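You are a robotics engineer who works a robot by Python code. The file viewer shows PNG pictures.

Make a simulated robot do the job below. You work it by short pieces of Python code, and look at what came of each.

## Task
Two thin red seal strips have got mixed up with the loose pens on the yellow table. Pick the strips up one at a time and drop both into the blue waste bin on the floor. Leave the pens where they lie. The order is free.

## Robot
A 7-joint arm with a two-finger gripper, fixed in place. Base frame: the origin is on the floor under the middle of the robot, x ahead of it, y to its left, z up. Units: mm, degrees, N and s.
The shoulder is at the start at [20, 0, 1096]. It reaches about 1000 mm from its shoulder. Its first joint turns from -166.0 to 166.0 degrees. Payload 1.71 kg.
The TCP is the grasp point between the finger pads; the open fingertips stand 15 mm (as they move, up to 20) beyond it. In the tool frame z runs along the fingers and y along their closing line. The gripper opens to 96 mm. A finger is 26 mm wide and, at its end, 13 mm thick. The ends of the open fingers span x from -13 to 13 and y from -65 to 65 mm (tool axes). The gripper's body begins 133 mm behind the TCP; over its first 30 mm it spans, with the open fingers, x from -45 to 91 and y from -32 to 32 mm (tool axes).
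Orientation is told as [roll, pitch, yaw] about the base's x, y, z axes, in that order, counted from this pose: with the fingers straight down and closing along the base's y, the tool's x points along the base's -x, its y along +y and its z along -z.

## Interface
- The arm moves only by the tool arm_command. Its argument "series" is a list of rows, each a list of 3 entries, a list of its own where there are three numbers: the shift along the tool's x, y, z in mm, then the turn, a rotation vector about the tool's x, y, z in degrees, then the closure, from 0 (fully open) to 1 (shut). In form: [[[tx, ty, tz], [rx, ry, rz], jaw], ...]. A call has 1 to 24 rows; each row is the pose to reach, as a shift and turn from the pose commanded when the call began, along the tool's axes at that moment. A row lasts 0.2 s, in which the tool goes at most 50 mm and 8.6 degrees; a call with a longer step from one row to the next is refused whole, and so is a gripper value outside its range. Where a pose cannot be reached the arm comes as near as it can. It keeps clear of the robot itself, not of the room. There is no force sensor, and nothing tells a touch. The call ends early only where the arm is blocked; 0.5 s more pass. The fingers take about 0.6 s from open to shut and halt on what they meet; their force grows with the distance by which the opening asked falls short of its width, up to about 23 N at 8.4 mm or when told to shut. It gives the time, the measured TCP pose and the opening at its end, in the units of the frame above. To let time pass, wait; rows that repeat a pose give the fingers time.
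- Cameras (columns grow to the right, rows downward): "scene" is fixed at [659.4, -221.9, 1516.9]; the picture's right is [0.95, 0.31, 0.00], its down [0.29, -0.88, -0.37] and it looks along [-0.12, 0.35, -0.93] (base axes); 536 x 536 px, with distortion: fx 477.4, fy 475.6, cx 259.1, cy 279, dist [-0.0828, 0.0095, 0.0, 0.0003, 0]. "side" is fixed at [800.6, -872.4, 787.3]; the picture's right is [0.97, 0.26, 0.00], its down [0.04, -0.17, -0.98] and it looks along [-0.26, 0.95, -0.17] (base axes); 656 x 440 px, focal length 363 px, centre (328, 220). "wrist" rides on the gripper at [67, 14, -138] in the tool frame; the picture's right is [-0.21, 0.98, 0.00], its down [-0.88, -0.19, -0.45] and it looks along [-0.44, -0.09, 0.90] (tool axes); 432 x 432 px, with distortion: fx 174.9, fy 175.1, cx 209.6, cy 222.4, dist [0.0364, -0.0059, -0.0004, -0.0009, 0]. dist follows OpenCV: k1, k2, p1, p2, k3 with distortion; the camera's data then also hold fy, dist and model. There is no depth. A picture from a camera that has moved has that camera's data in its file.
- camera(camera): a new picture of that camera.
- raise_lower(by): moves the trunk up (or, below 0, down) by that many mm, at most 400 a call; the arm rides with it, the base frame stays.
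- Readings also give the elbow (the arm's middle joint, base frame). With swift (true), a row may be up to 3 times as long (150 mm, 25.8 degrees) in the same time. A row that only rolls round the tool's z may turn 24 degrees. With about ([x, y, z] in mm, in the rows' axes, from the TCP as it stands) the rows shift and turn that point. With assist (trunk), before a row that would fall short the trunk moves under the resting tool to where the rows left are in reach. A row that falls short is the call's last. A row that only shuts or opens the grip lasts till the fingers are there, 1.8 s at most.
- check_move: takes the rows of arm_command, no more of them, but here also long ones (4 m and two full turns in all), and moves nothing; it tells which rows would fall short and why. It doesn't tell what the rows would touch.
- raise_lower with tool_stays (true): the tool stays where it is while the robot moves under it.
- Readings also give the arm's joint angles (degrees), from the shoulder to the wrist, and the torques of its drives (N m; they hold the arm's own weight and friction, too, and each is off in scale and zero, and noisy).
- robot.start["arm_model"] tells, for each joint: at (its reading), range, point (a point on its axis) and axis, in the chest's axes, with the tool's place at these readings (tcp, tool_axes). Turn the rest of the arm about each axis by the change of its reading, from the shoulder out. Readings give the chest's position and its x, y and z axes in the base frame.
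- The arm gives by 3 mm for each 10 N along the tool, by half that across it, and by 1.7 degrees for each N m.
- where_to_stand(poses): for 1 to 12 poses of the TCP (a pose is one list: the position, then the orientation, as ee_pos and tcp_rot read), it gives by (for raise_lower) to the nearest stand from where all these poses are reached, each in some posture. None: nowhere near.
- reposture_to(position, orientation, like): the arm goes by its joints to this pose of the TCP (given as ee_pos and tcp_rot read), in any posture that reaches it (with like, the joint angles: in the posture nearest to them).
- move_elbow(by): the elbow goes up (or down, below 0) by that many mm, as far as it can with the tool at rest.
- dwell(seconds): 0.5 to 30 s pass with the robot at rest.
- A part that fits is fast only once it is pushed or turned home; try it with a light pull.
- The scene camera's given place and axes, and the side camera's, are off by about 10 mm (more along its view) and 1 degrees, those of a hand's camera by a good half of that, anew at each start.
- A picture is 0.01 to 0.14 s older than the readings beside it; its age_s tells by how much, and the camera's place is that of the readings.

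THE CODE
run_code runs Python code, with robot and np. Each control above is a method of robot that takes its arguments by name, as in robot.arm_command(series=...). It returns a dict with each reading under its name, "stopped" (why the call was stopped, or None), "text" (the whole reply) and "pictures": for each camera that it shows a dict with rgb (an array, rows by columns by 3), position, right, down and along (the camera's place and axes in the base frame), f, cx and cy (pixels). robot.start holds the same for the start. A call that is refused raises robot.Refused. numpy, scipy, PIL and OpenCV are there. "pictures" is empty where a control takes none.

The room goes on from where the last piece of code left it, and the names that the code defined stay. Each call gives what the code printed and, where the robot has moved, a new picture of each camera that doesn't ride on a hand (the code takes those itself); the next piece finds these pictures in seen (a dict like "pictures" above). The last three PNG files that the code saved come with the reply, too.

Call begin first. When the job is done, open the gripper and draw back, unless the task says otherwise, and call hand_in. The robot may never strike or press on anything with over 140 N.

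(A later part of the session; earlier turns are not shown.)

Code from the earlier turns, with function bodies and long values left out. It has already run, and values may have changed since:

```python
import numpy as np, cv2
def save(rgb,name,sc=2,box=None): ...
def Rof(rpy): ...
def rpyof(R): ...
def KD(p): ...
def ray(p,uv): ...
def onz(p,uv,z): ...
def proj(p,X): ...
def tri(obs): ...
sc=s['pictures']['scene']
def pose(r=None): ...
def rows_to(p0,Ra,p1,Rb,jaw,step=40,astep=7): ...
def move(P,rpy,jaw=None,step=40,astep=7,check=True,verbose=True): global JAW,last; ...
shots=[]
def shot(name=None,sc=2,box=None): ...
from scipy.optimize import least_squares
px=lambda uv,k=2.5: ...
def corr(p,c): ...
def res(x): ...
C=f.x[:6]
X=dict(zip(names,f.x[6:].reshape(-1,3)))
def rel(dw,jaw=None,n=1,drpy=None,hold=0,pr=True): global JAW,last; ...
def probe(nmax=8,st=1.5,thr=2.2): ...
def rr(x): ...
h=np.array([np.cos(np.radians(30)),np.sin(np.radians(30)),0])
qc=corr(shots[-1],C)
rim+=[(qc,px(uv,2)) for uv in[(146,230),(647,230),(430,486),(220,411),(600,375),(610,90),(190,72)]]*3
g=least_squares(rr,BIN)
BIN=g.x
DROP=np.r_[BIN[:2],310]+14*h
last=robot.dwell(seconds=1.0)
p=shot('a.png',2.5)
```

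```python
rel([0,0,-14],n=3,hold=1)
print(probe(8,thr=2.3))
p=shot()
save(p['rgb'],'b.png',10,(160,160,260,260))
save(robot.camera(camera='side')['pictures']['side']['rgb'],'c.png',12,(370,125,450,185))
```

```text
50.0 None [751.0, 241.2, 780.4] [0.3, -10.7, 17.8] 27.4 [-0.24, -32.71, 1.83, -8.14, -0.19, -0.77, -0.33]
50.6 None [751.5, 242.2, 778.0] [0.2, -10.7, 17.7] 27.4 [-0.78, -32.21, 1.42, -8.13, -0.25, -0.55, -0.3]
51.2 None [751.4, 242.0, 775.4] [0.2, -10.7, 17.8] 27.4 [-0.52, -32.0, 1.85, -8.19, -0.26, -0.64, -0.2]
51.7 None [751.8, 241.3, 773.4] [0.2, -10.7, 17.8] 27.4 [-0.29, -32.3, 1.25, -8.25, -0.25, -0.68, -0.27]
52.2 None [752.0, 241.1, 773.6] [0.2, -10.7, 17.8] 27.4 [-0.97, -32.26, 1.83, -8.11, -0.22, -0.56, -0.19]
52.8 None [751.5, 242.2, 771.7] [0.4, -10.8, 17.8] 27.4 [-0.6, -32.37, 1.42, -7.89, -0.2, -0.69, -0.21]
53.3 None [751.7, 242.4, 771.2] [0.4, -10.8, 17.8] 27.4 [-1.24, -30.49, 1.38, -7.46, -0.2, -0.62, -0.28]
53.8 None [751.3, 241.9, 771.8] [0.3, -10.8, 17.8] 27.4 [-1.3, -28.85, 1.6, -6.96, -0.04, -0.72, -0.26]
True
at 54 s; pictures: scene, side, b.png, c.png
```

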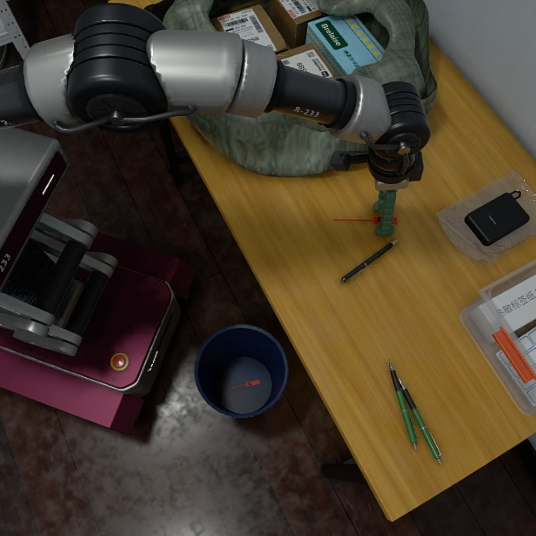

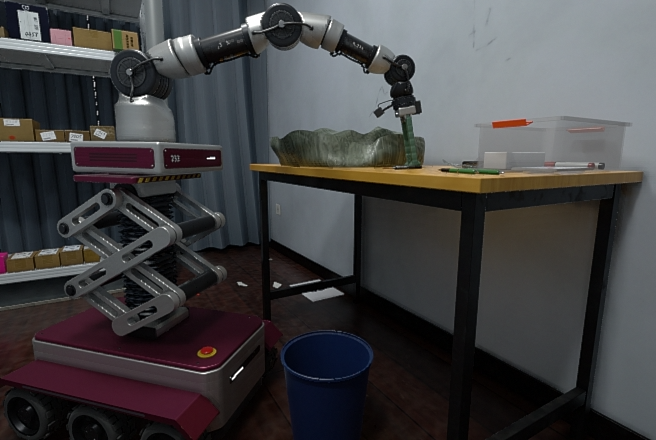

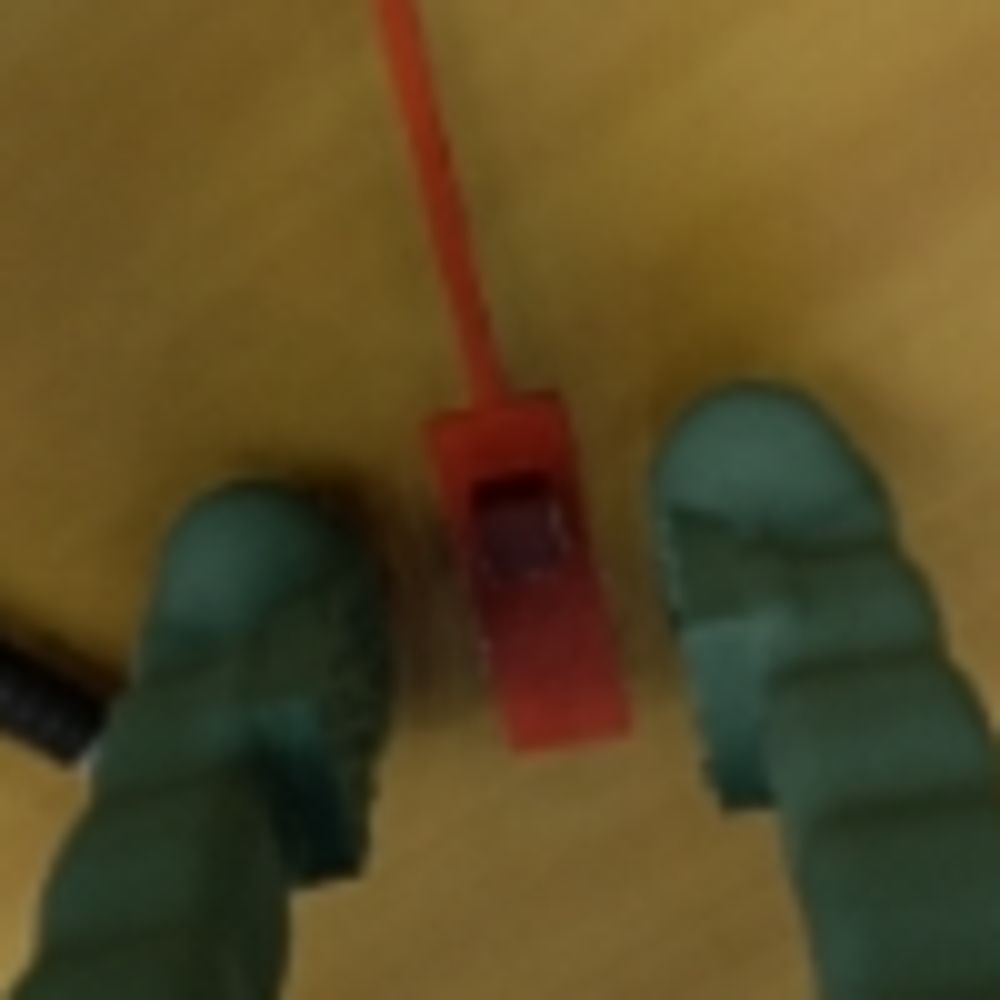

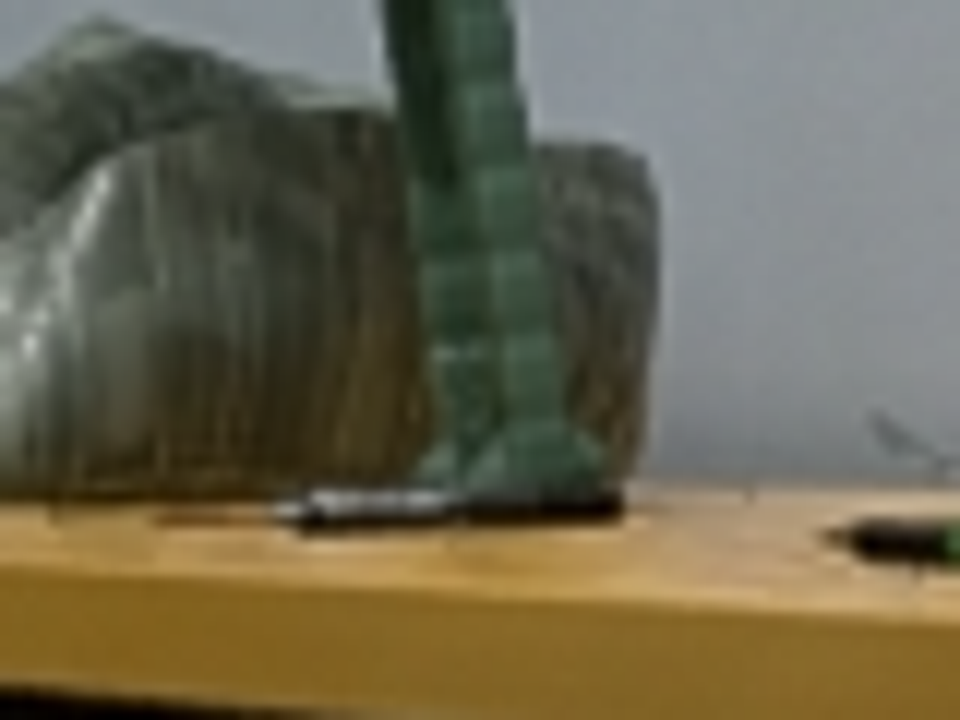

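```python
rel([0,0,2.0],hold=1)
last=robot.arm_command(series=[[[0,0,0],[0,0,0],j] for j in (0.78,0.83,0.88,0.93,0.97,1,1,1)]);JAW=1
print(last['ee_pos'],last['opening'],last['joint torques'])
if last['opening']>4:
    rel([0,0,8],n=4,hold=1)
    rel([0,0,22],n=4,hold=1)
p=shot('a.png',2.5)
save(p['rgb'],'b.png',10,(160,160,260,260))
save(robot.camera(camera='side')['pictures']['side']['rgb'],'c.png',12,(370,125,450,185))
```

```text
54.3 None [751.3, 242.0, 771.8] [0.2, -10.7, 17.8] 27.4 [-1.1, -30.16, 2.44, -8.06, 0.08, -0.92, -0.24]
[751.7, 242.7, 771.7] 7.9 [-1.04, -29.74, 1.53, -7.46, -0.07, -0.53, -0.27]
58.4 None [749.9, 240.7, 779.0] [0.2, -11.1, 17.7] 7.9 [-1.1, -31.93, 1.61, -8.11, -0.22, -0.49, -0.23]
60.2 None [749.6, 241.8, 799.5] [0.2, -11.0, 17.7] 7.9 [-1.2, -31.56, 1.45, -8.57, -0.27, -0.7, -0.22]
at 60 s; pictures: scene, side, a.png, b.png, c.png
```

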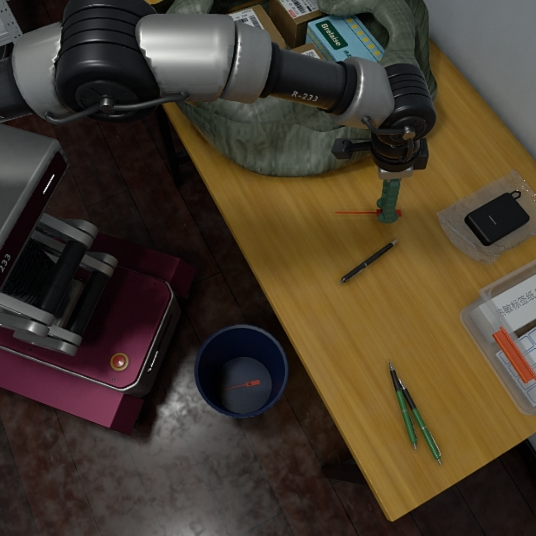

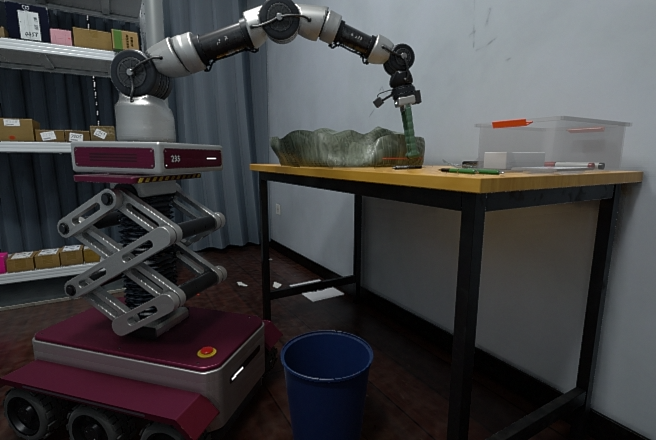

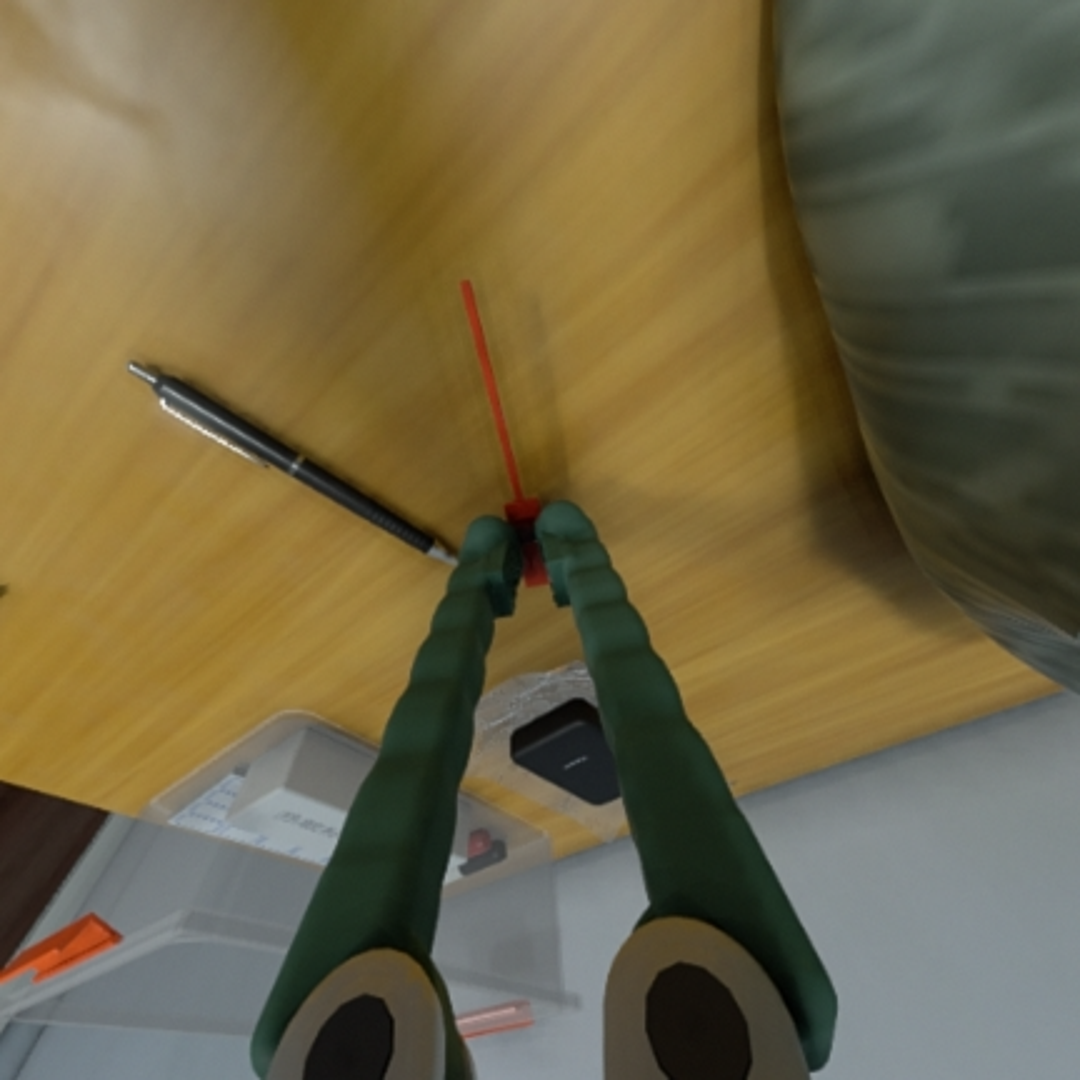

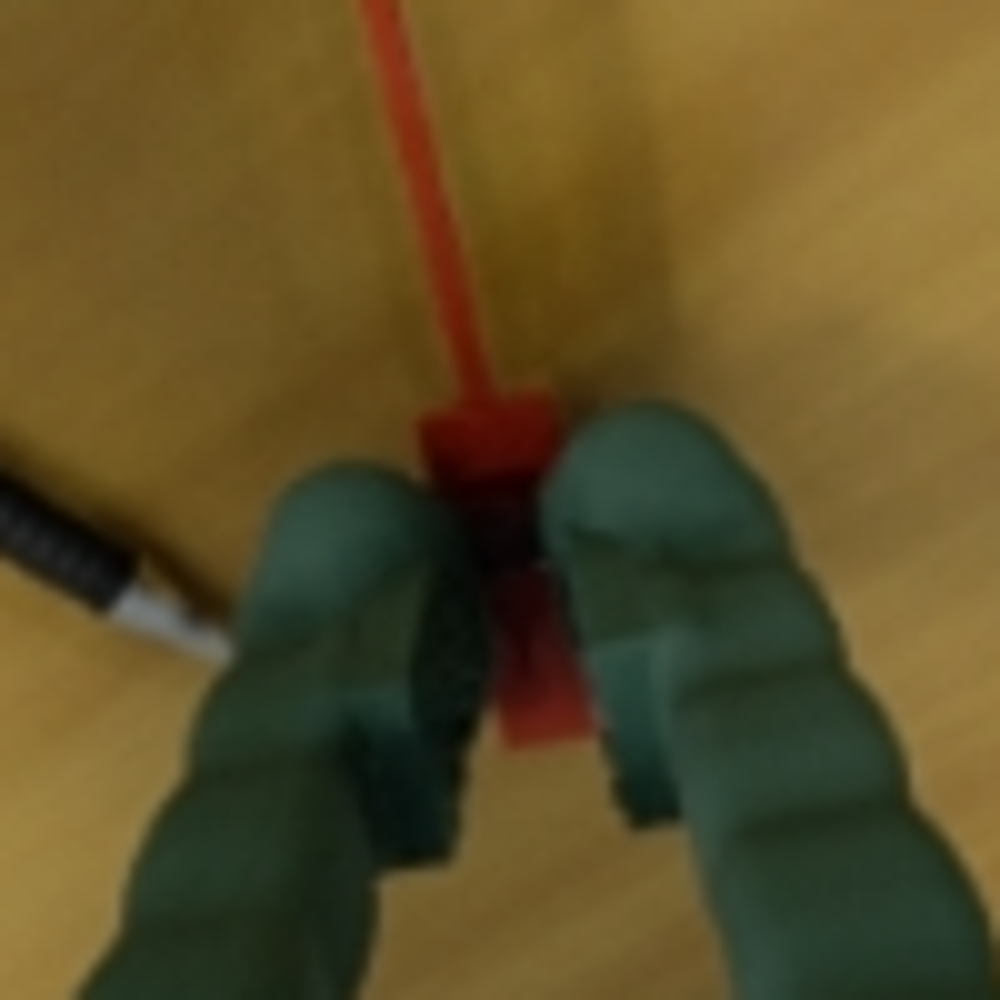

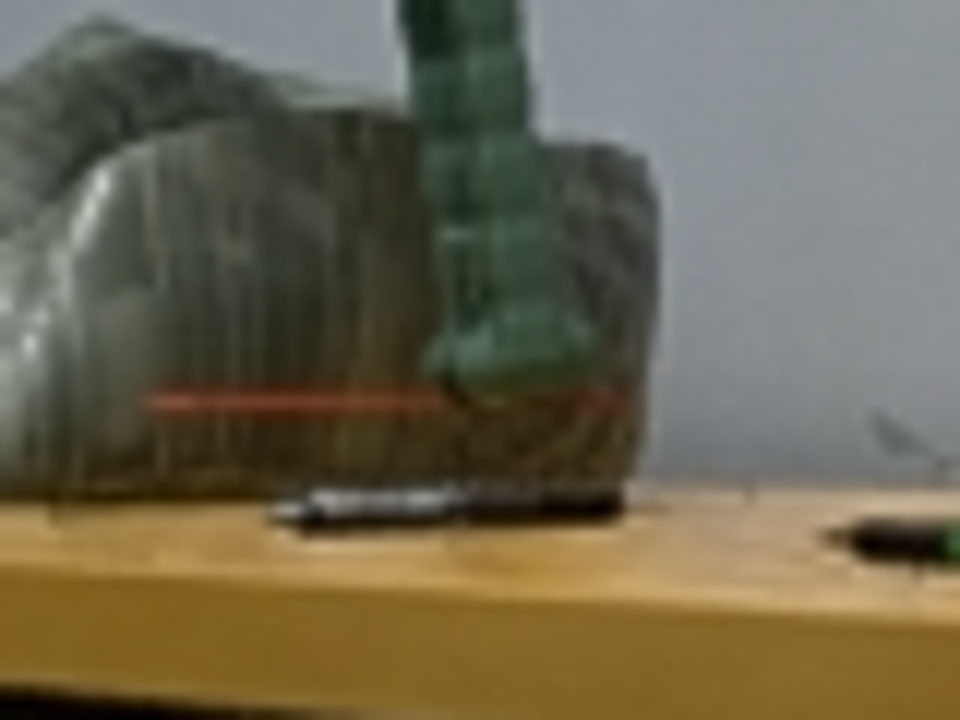

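```python
rel([-20,-20,40],n=5,hold=1)
move((505,-65,840),[0,-15,30],step=25)
move((505,-65,560),[0,-18,30],step=25)
move(DROP+[0,0,25],[0,-18,30],step=25)
move(DROP,[0,-18,30],step=12)
p=shot('b.png',2)
```

```text
61.6 None [731.2, 222.1, 839.8] [0.2, -11.3, 17.7] 7.9 [-0.85, -29.58, 1.87, -8.67, -0.19, -0.5, -0.23]
check: every row is in reach
{'t': 65.1, 'stopped': None, 'ee_pos': [506.7, -64.8, 840.2], 'tcp_rot': [0.0, -14.8, 30.2], 'opening': 7.9, 'joint angles': [35.1, 25.7, 27.0, 121.0, -3.5, 23.6, -38.8], 'joint torques': [-0.25, -17.65, 2.14, -6.33, -0.15, -0.54, -0.2], 'elbow': [199.3, -102.0, 1344.9], 'chest position': [16.6, -0.2, 995.3]}
check: every row is in reach
{'t': 68.0, 'stopped': None, 'ee_pos': [504.2, -64.1, 560.8], 'tcp_rot': [0.2, -17.9, 30.1], 'opening': 7.9, 'joint angles': [25.7, 63.3, 13.0, 117.3, -12.2, -12.6, -38.9], 'joint torques': [-0.5, -24.61, 1.92, -1.43, -0.18, -0.73, -0.2], 'elbow': [363.2, -154.1, 1141.4], 'chest position': [16.3, -0.3, 995.3]}
check: every row is in reach
{'t': 70.4, 'stopped': None, 'ee_pos': [577.2, -3.5, 333.4], 'tcp_rot': [-0.3, -18.1, 29.7], 'opening': 7.9, 'joint angles': [14.0, 96.8, 11.9, 76.6, -10.5, -7.3, -36.1], 'joint torques': [-0.58, -26.95, 2.08, -1.89, -0.11, -0.77, -0.24], 'elbow': [406.6, -89.0, 911.5], 'chest position': [16.4, -0.4, 995.3]}
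check: every row is in reach
{'t': 71.9, 'stopped': None, 'ee_pos': [575.0, -5.4, 311.5], 'tcp_rot': [0.1, -18.1, 30.0], 'opening': 7.9, 'joint angles': [14.7, 100.3, 12.8, 72.2, -11.8, -6.0, -36.8], 'joint torques': [-0.72, -25.56, 2.56, -2.44, -0.2, -0.74, -0.28], 'elbow': [399.6, -89.7, 884.7], 'chest position': [16.5, -0.3, 995.3]}
at 72 s; pictures: scene, side, b.png
```

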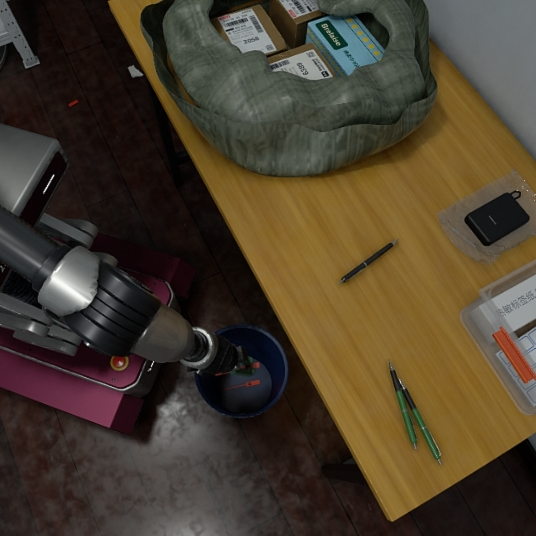

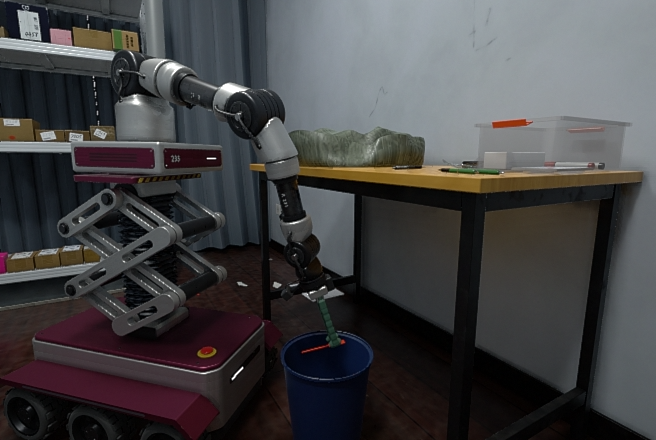

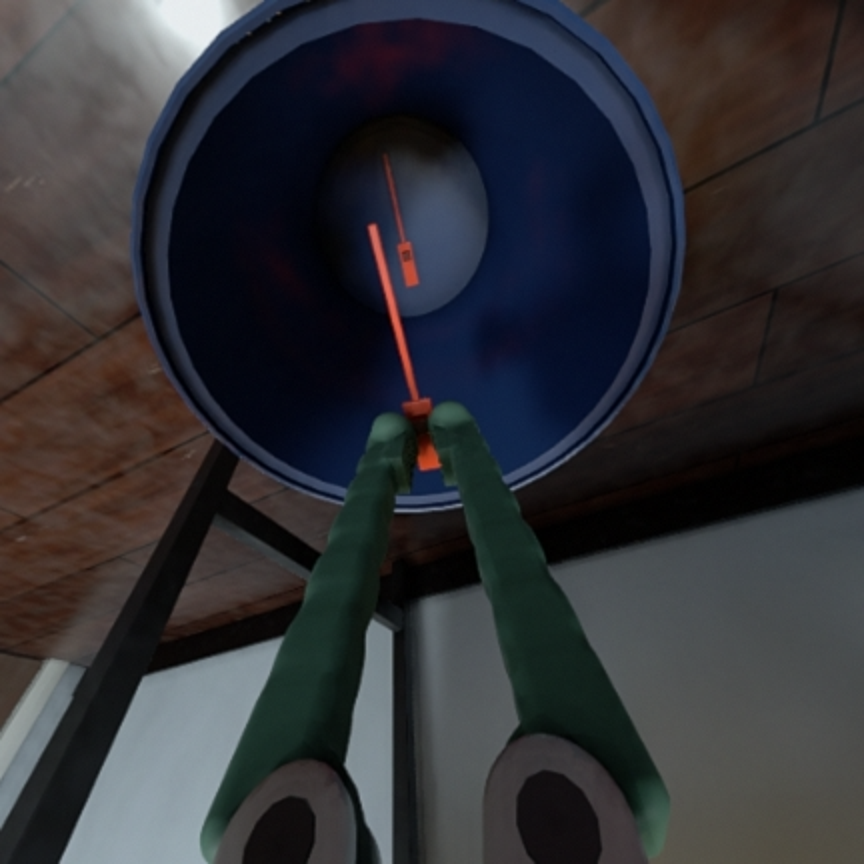

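```python
rel(pose()[1][:,1]*-20,n=2,hold=1)
last=robot.arm_command(series=[[[0,0,0],[0,0,0],j] for j in (0.85,0.7,0.55,0.55)]);JAW=0.55
last=robot.dwell(seconds=1.0);print(last['opening'])
p=shot('b.png',2)
```

```text
72.9 None [585.1, -23.3, 310.4] [0.3, -18.0, 30.1] 7.9 [0.04, -26.88, 3.06, -2.85, -0.22, -0.74, -0.26]
42.6
at 76 s; pictures: scene, side, b.png
```

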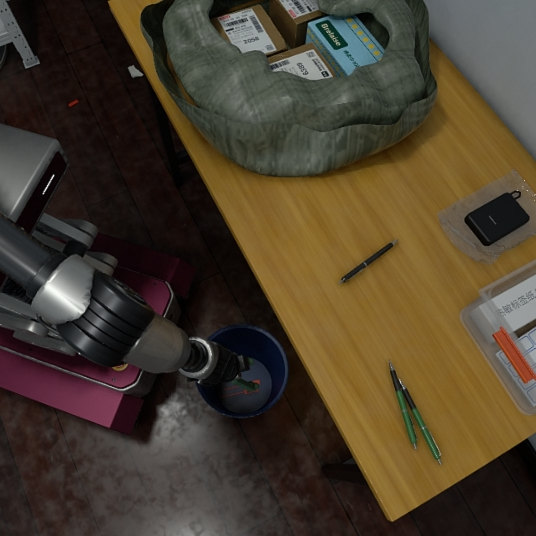

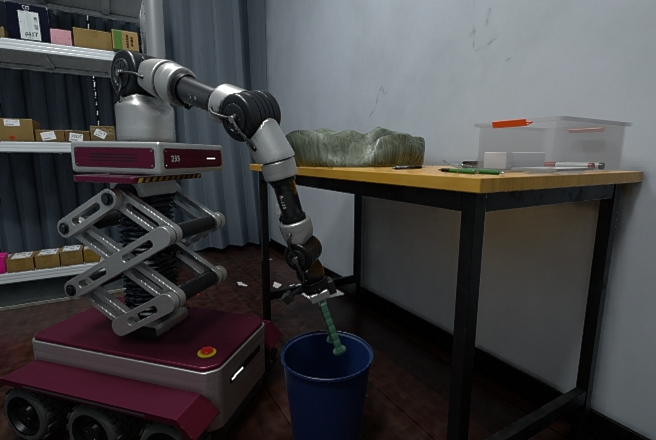

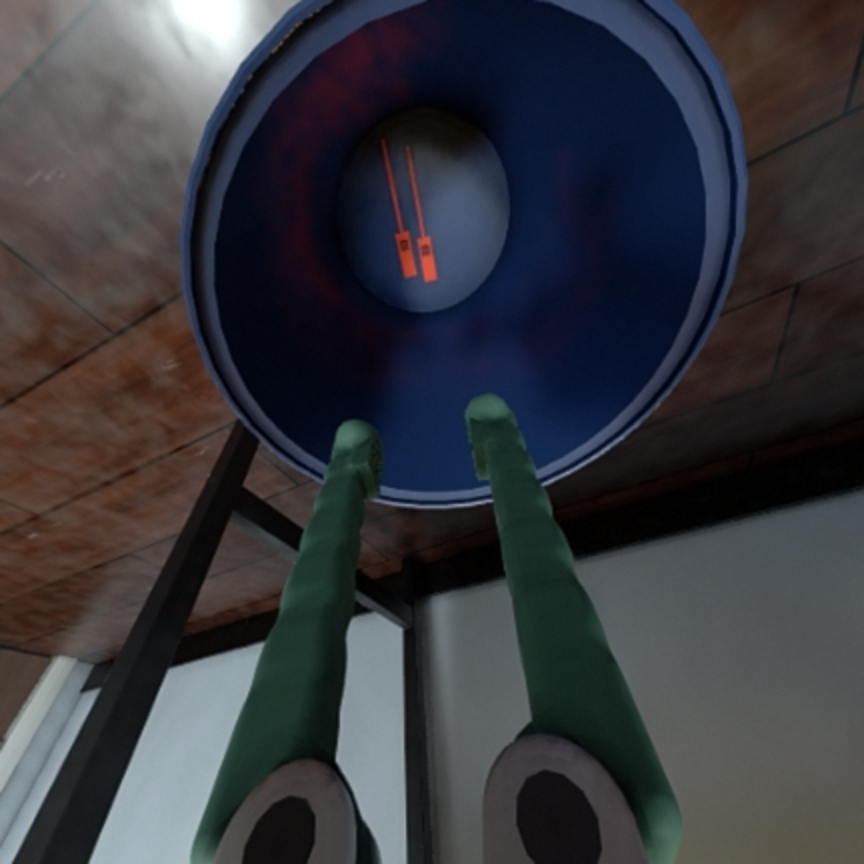

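```python
move((505,-65,560),[0,-18,30],step=35)
move((505,-65,850),[0,-15,30],step=35)
move((430,-215,890),[0,0,0],0,step=35)
last=robot.dwell(seconds=1.0);print(last['opening'])
f1=robot.camera(camera='scene')['pictures']['scene']['rgb']
save(np.hstack([sc['rgb'][150:530,180:536],f1[150:530,180:536]]),'a.png',2)
```

```text
check: every row is in reach
{'t': 77.6, 'stopped': None, 'ee_pos': [506.9, -64.3, 561.9], 'tcp_rot': [0.2, -17.9, 29.9], 'opening': 42.6, 'joint angles': [25.4, 63.1, 12.8, 117.0, -14.2, -12.1, -36.6], 'joint torques': [0.28, -24.31, 3.31, -1.42, -0.37, -0.61, -0.29], 'elbow': [363.6, -153.8, 1144.4], 'chest position': [16.8, -0.5, 995.3]}
check: every row is in reach
{'t': 80.5, 'stopped': None, 'ee_pos': [503.4, -65.3, 850.8], 'tcp_rot': [0.0, -14.9, 30.2], 'opening': 42.6, 'joint angles': [37.6, 24.6, 29.6, 121.2, -4.3, 24.8, -38.0], 'joint torques': [0.12, -17.92, 3.23, -5.76, -0.08, -0.76, -0.34], 'elbow': [187.2, -104.7, 1349.1], 'chest position': [16.4, -0.4, 994.8]}
check: every row is in reach
{'t': 82.0, 'stopped': None, 'ee_pos': [429.1, -215.7, 889.4], 'tcp_rot': [0.1, -0.3, 0.0], 'opening': 96.1, 'joint angles': [39.9, 20.7, 13.2, 113.6, -5.6, 45.3, -23.6], 'joint torques': [-0.36, -16.97, 0.62, -6.6, -0.26, -0.24, -0.19], 'elbow': [162.0, -109.6, 1355.6], 'chest position': [16.5, -0.3, 994.8]}
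96.1
at 83 s; pictures: scene, side, a.png
```

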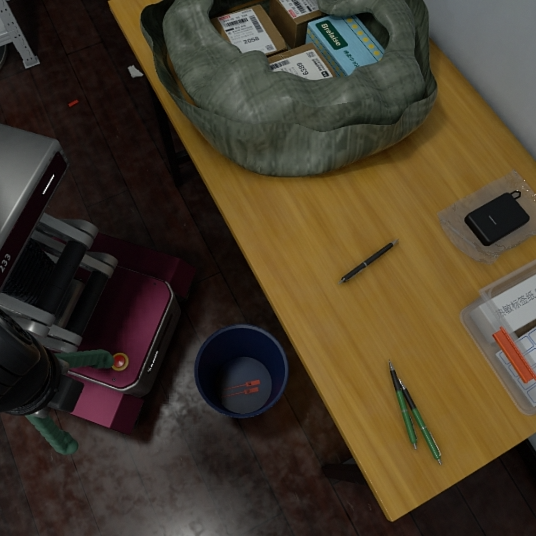

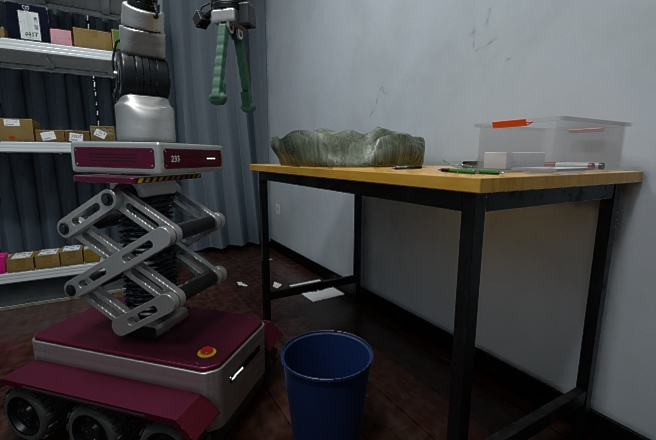

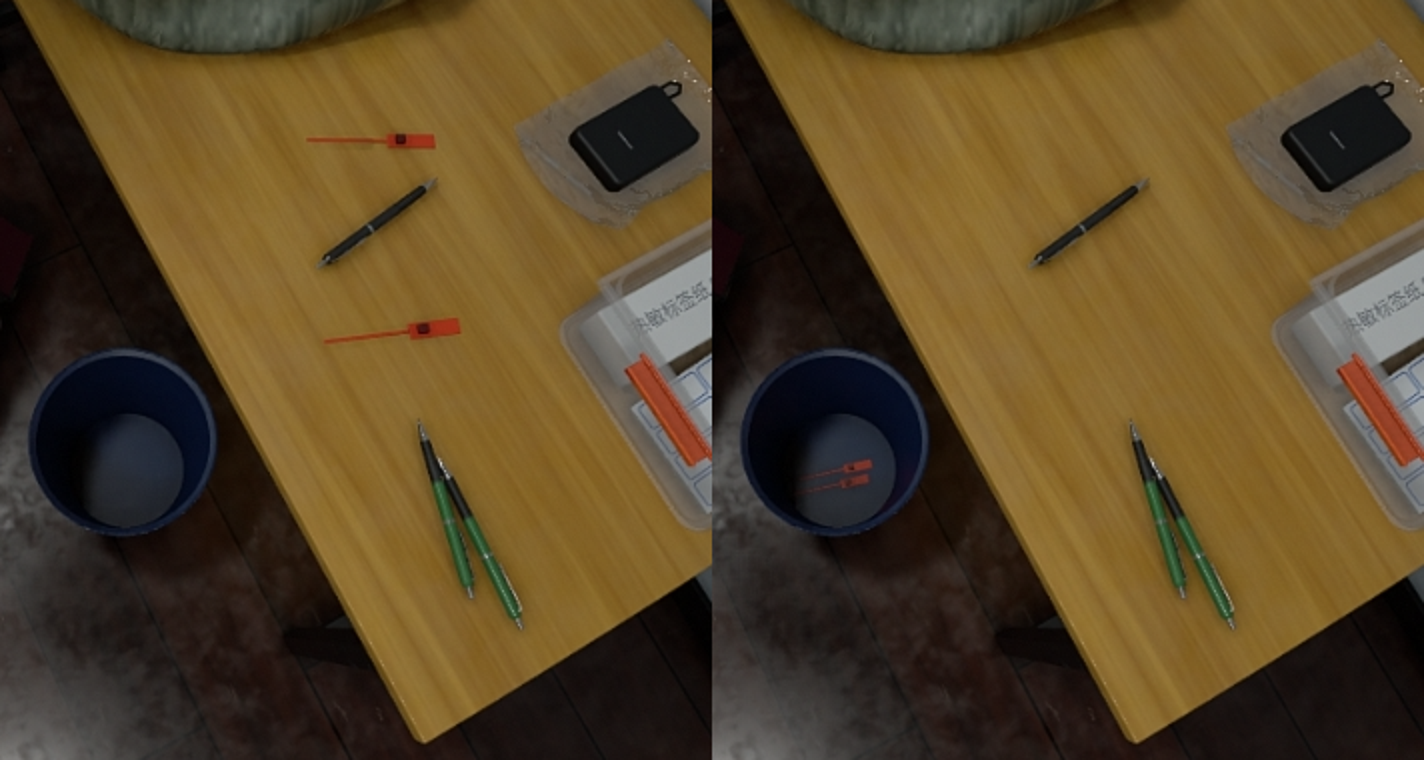

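Request:
hand_in()

```text
Handed in.
```

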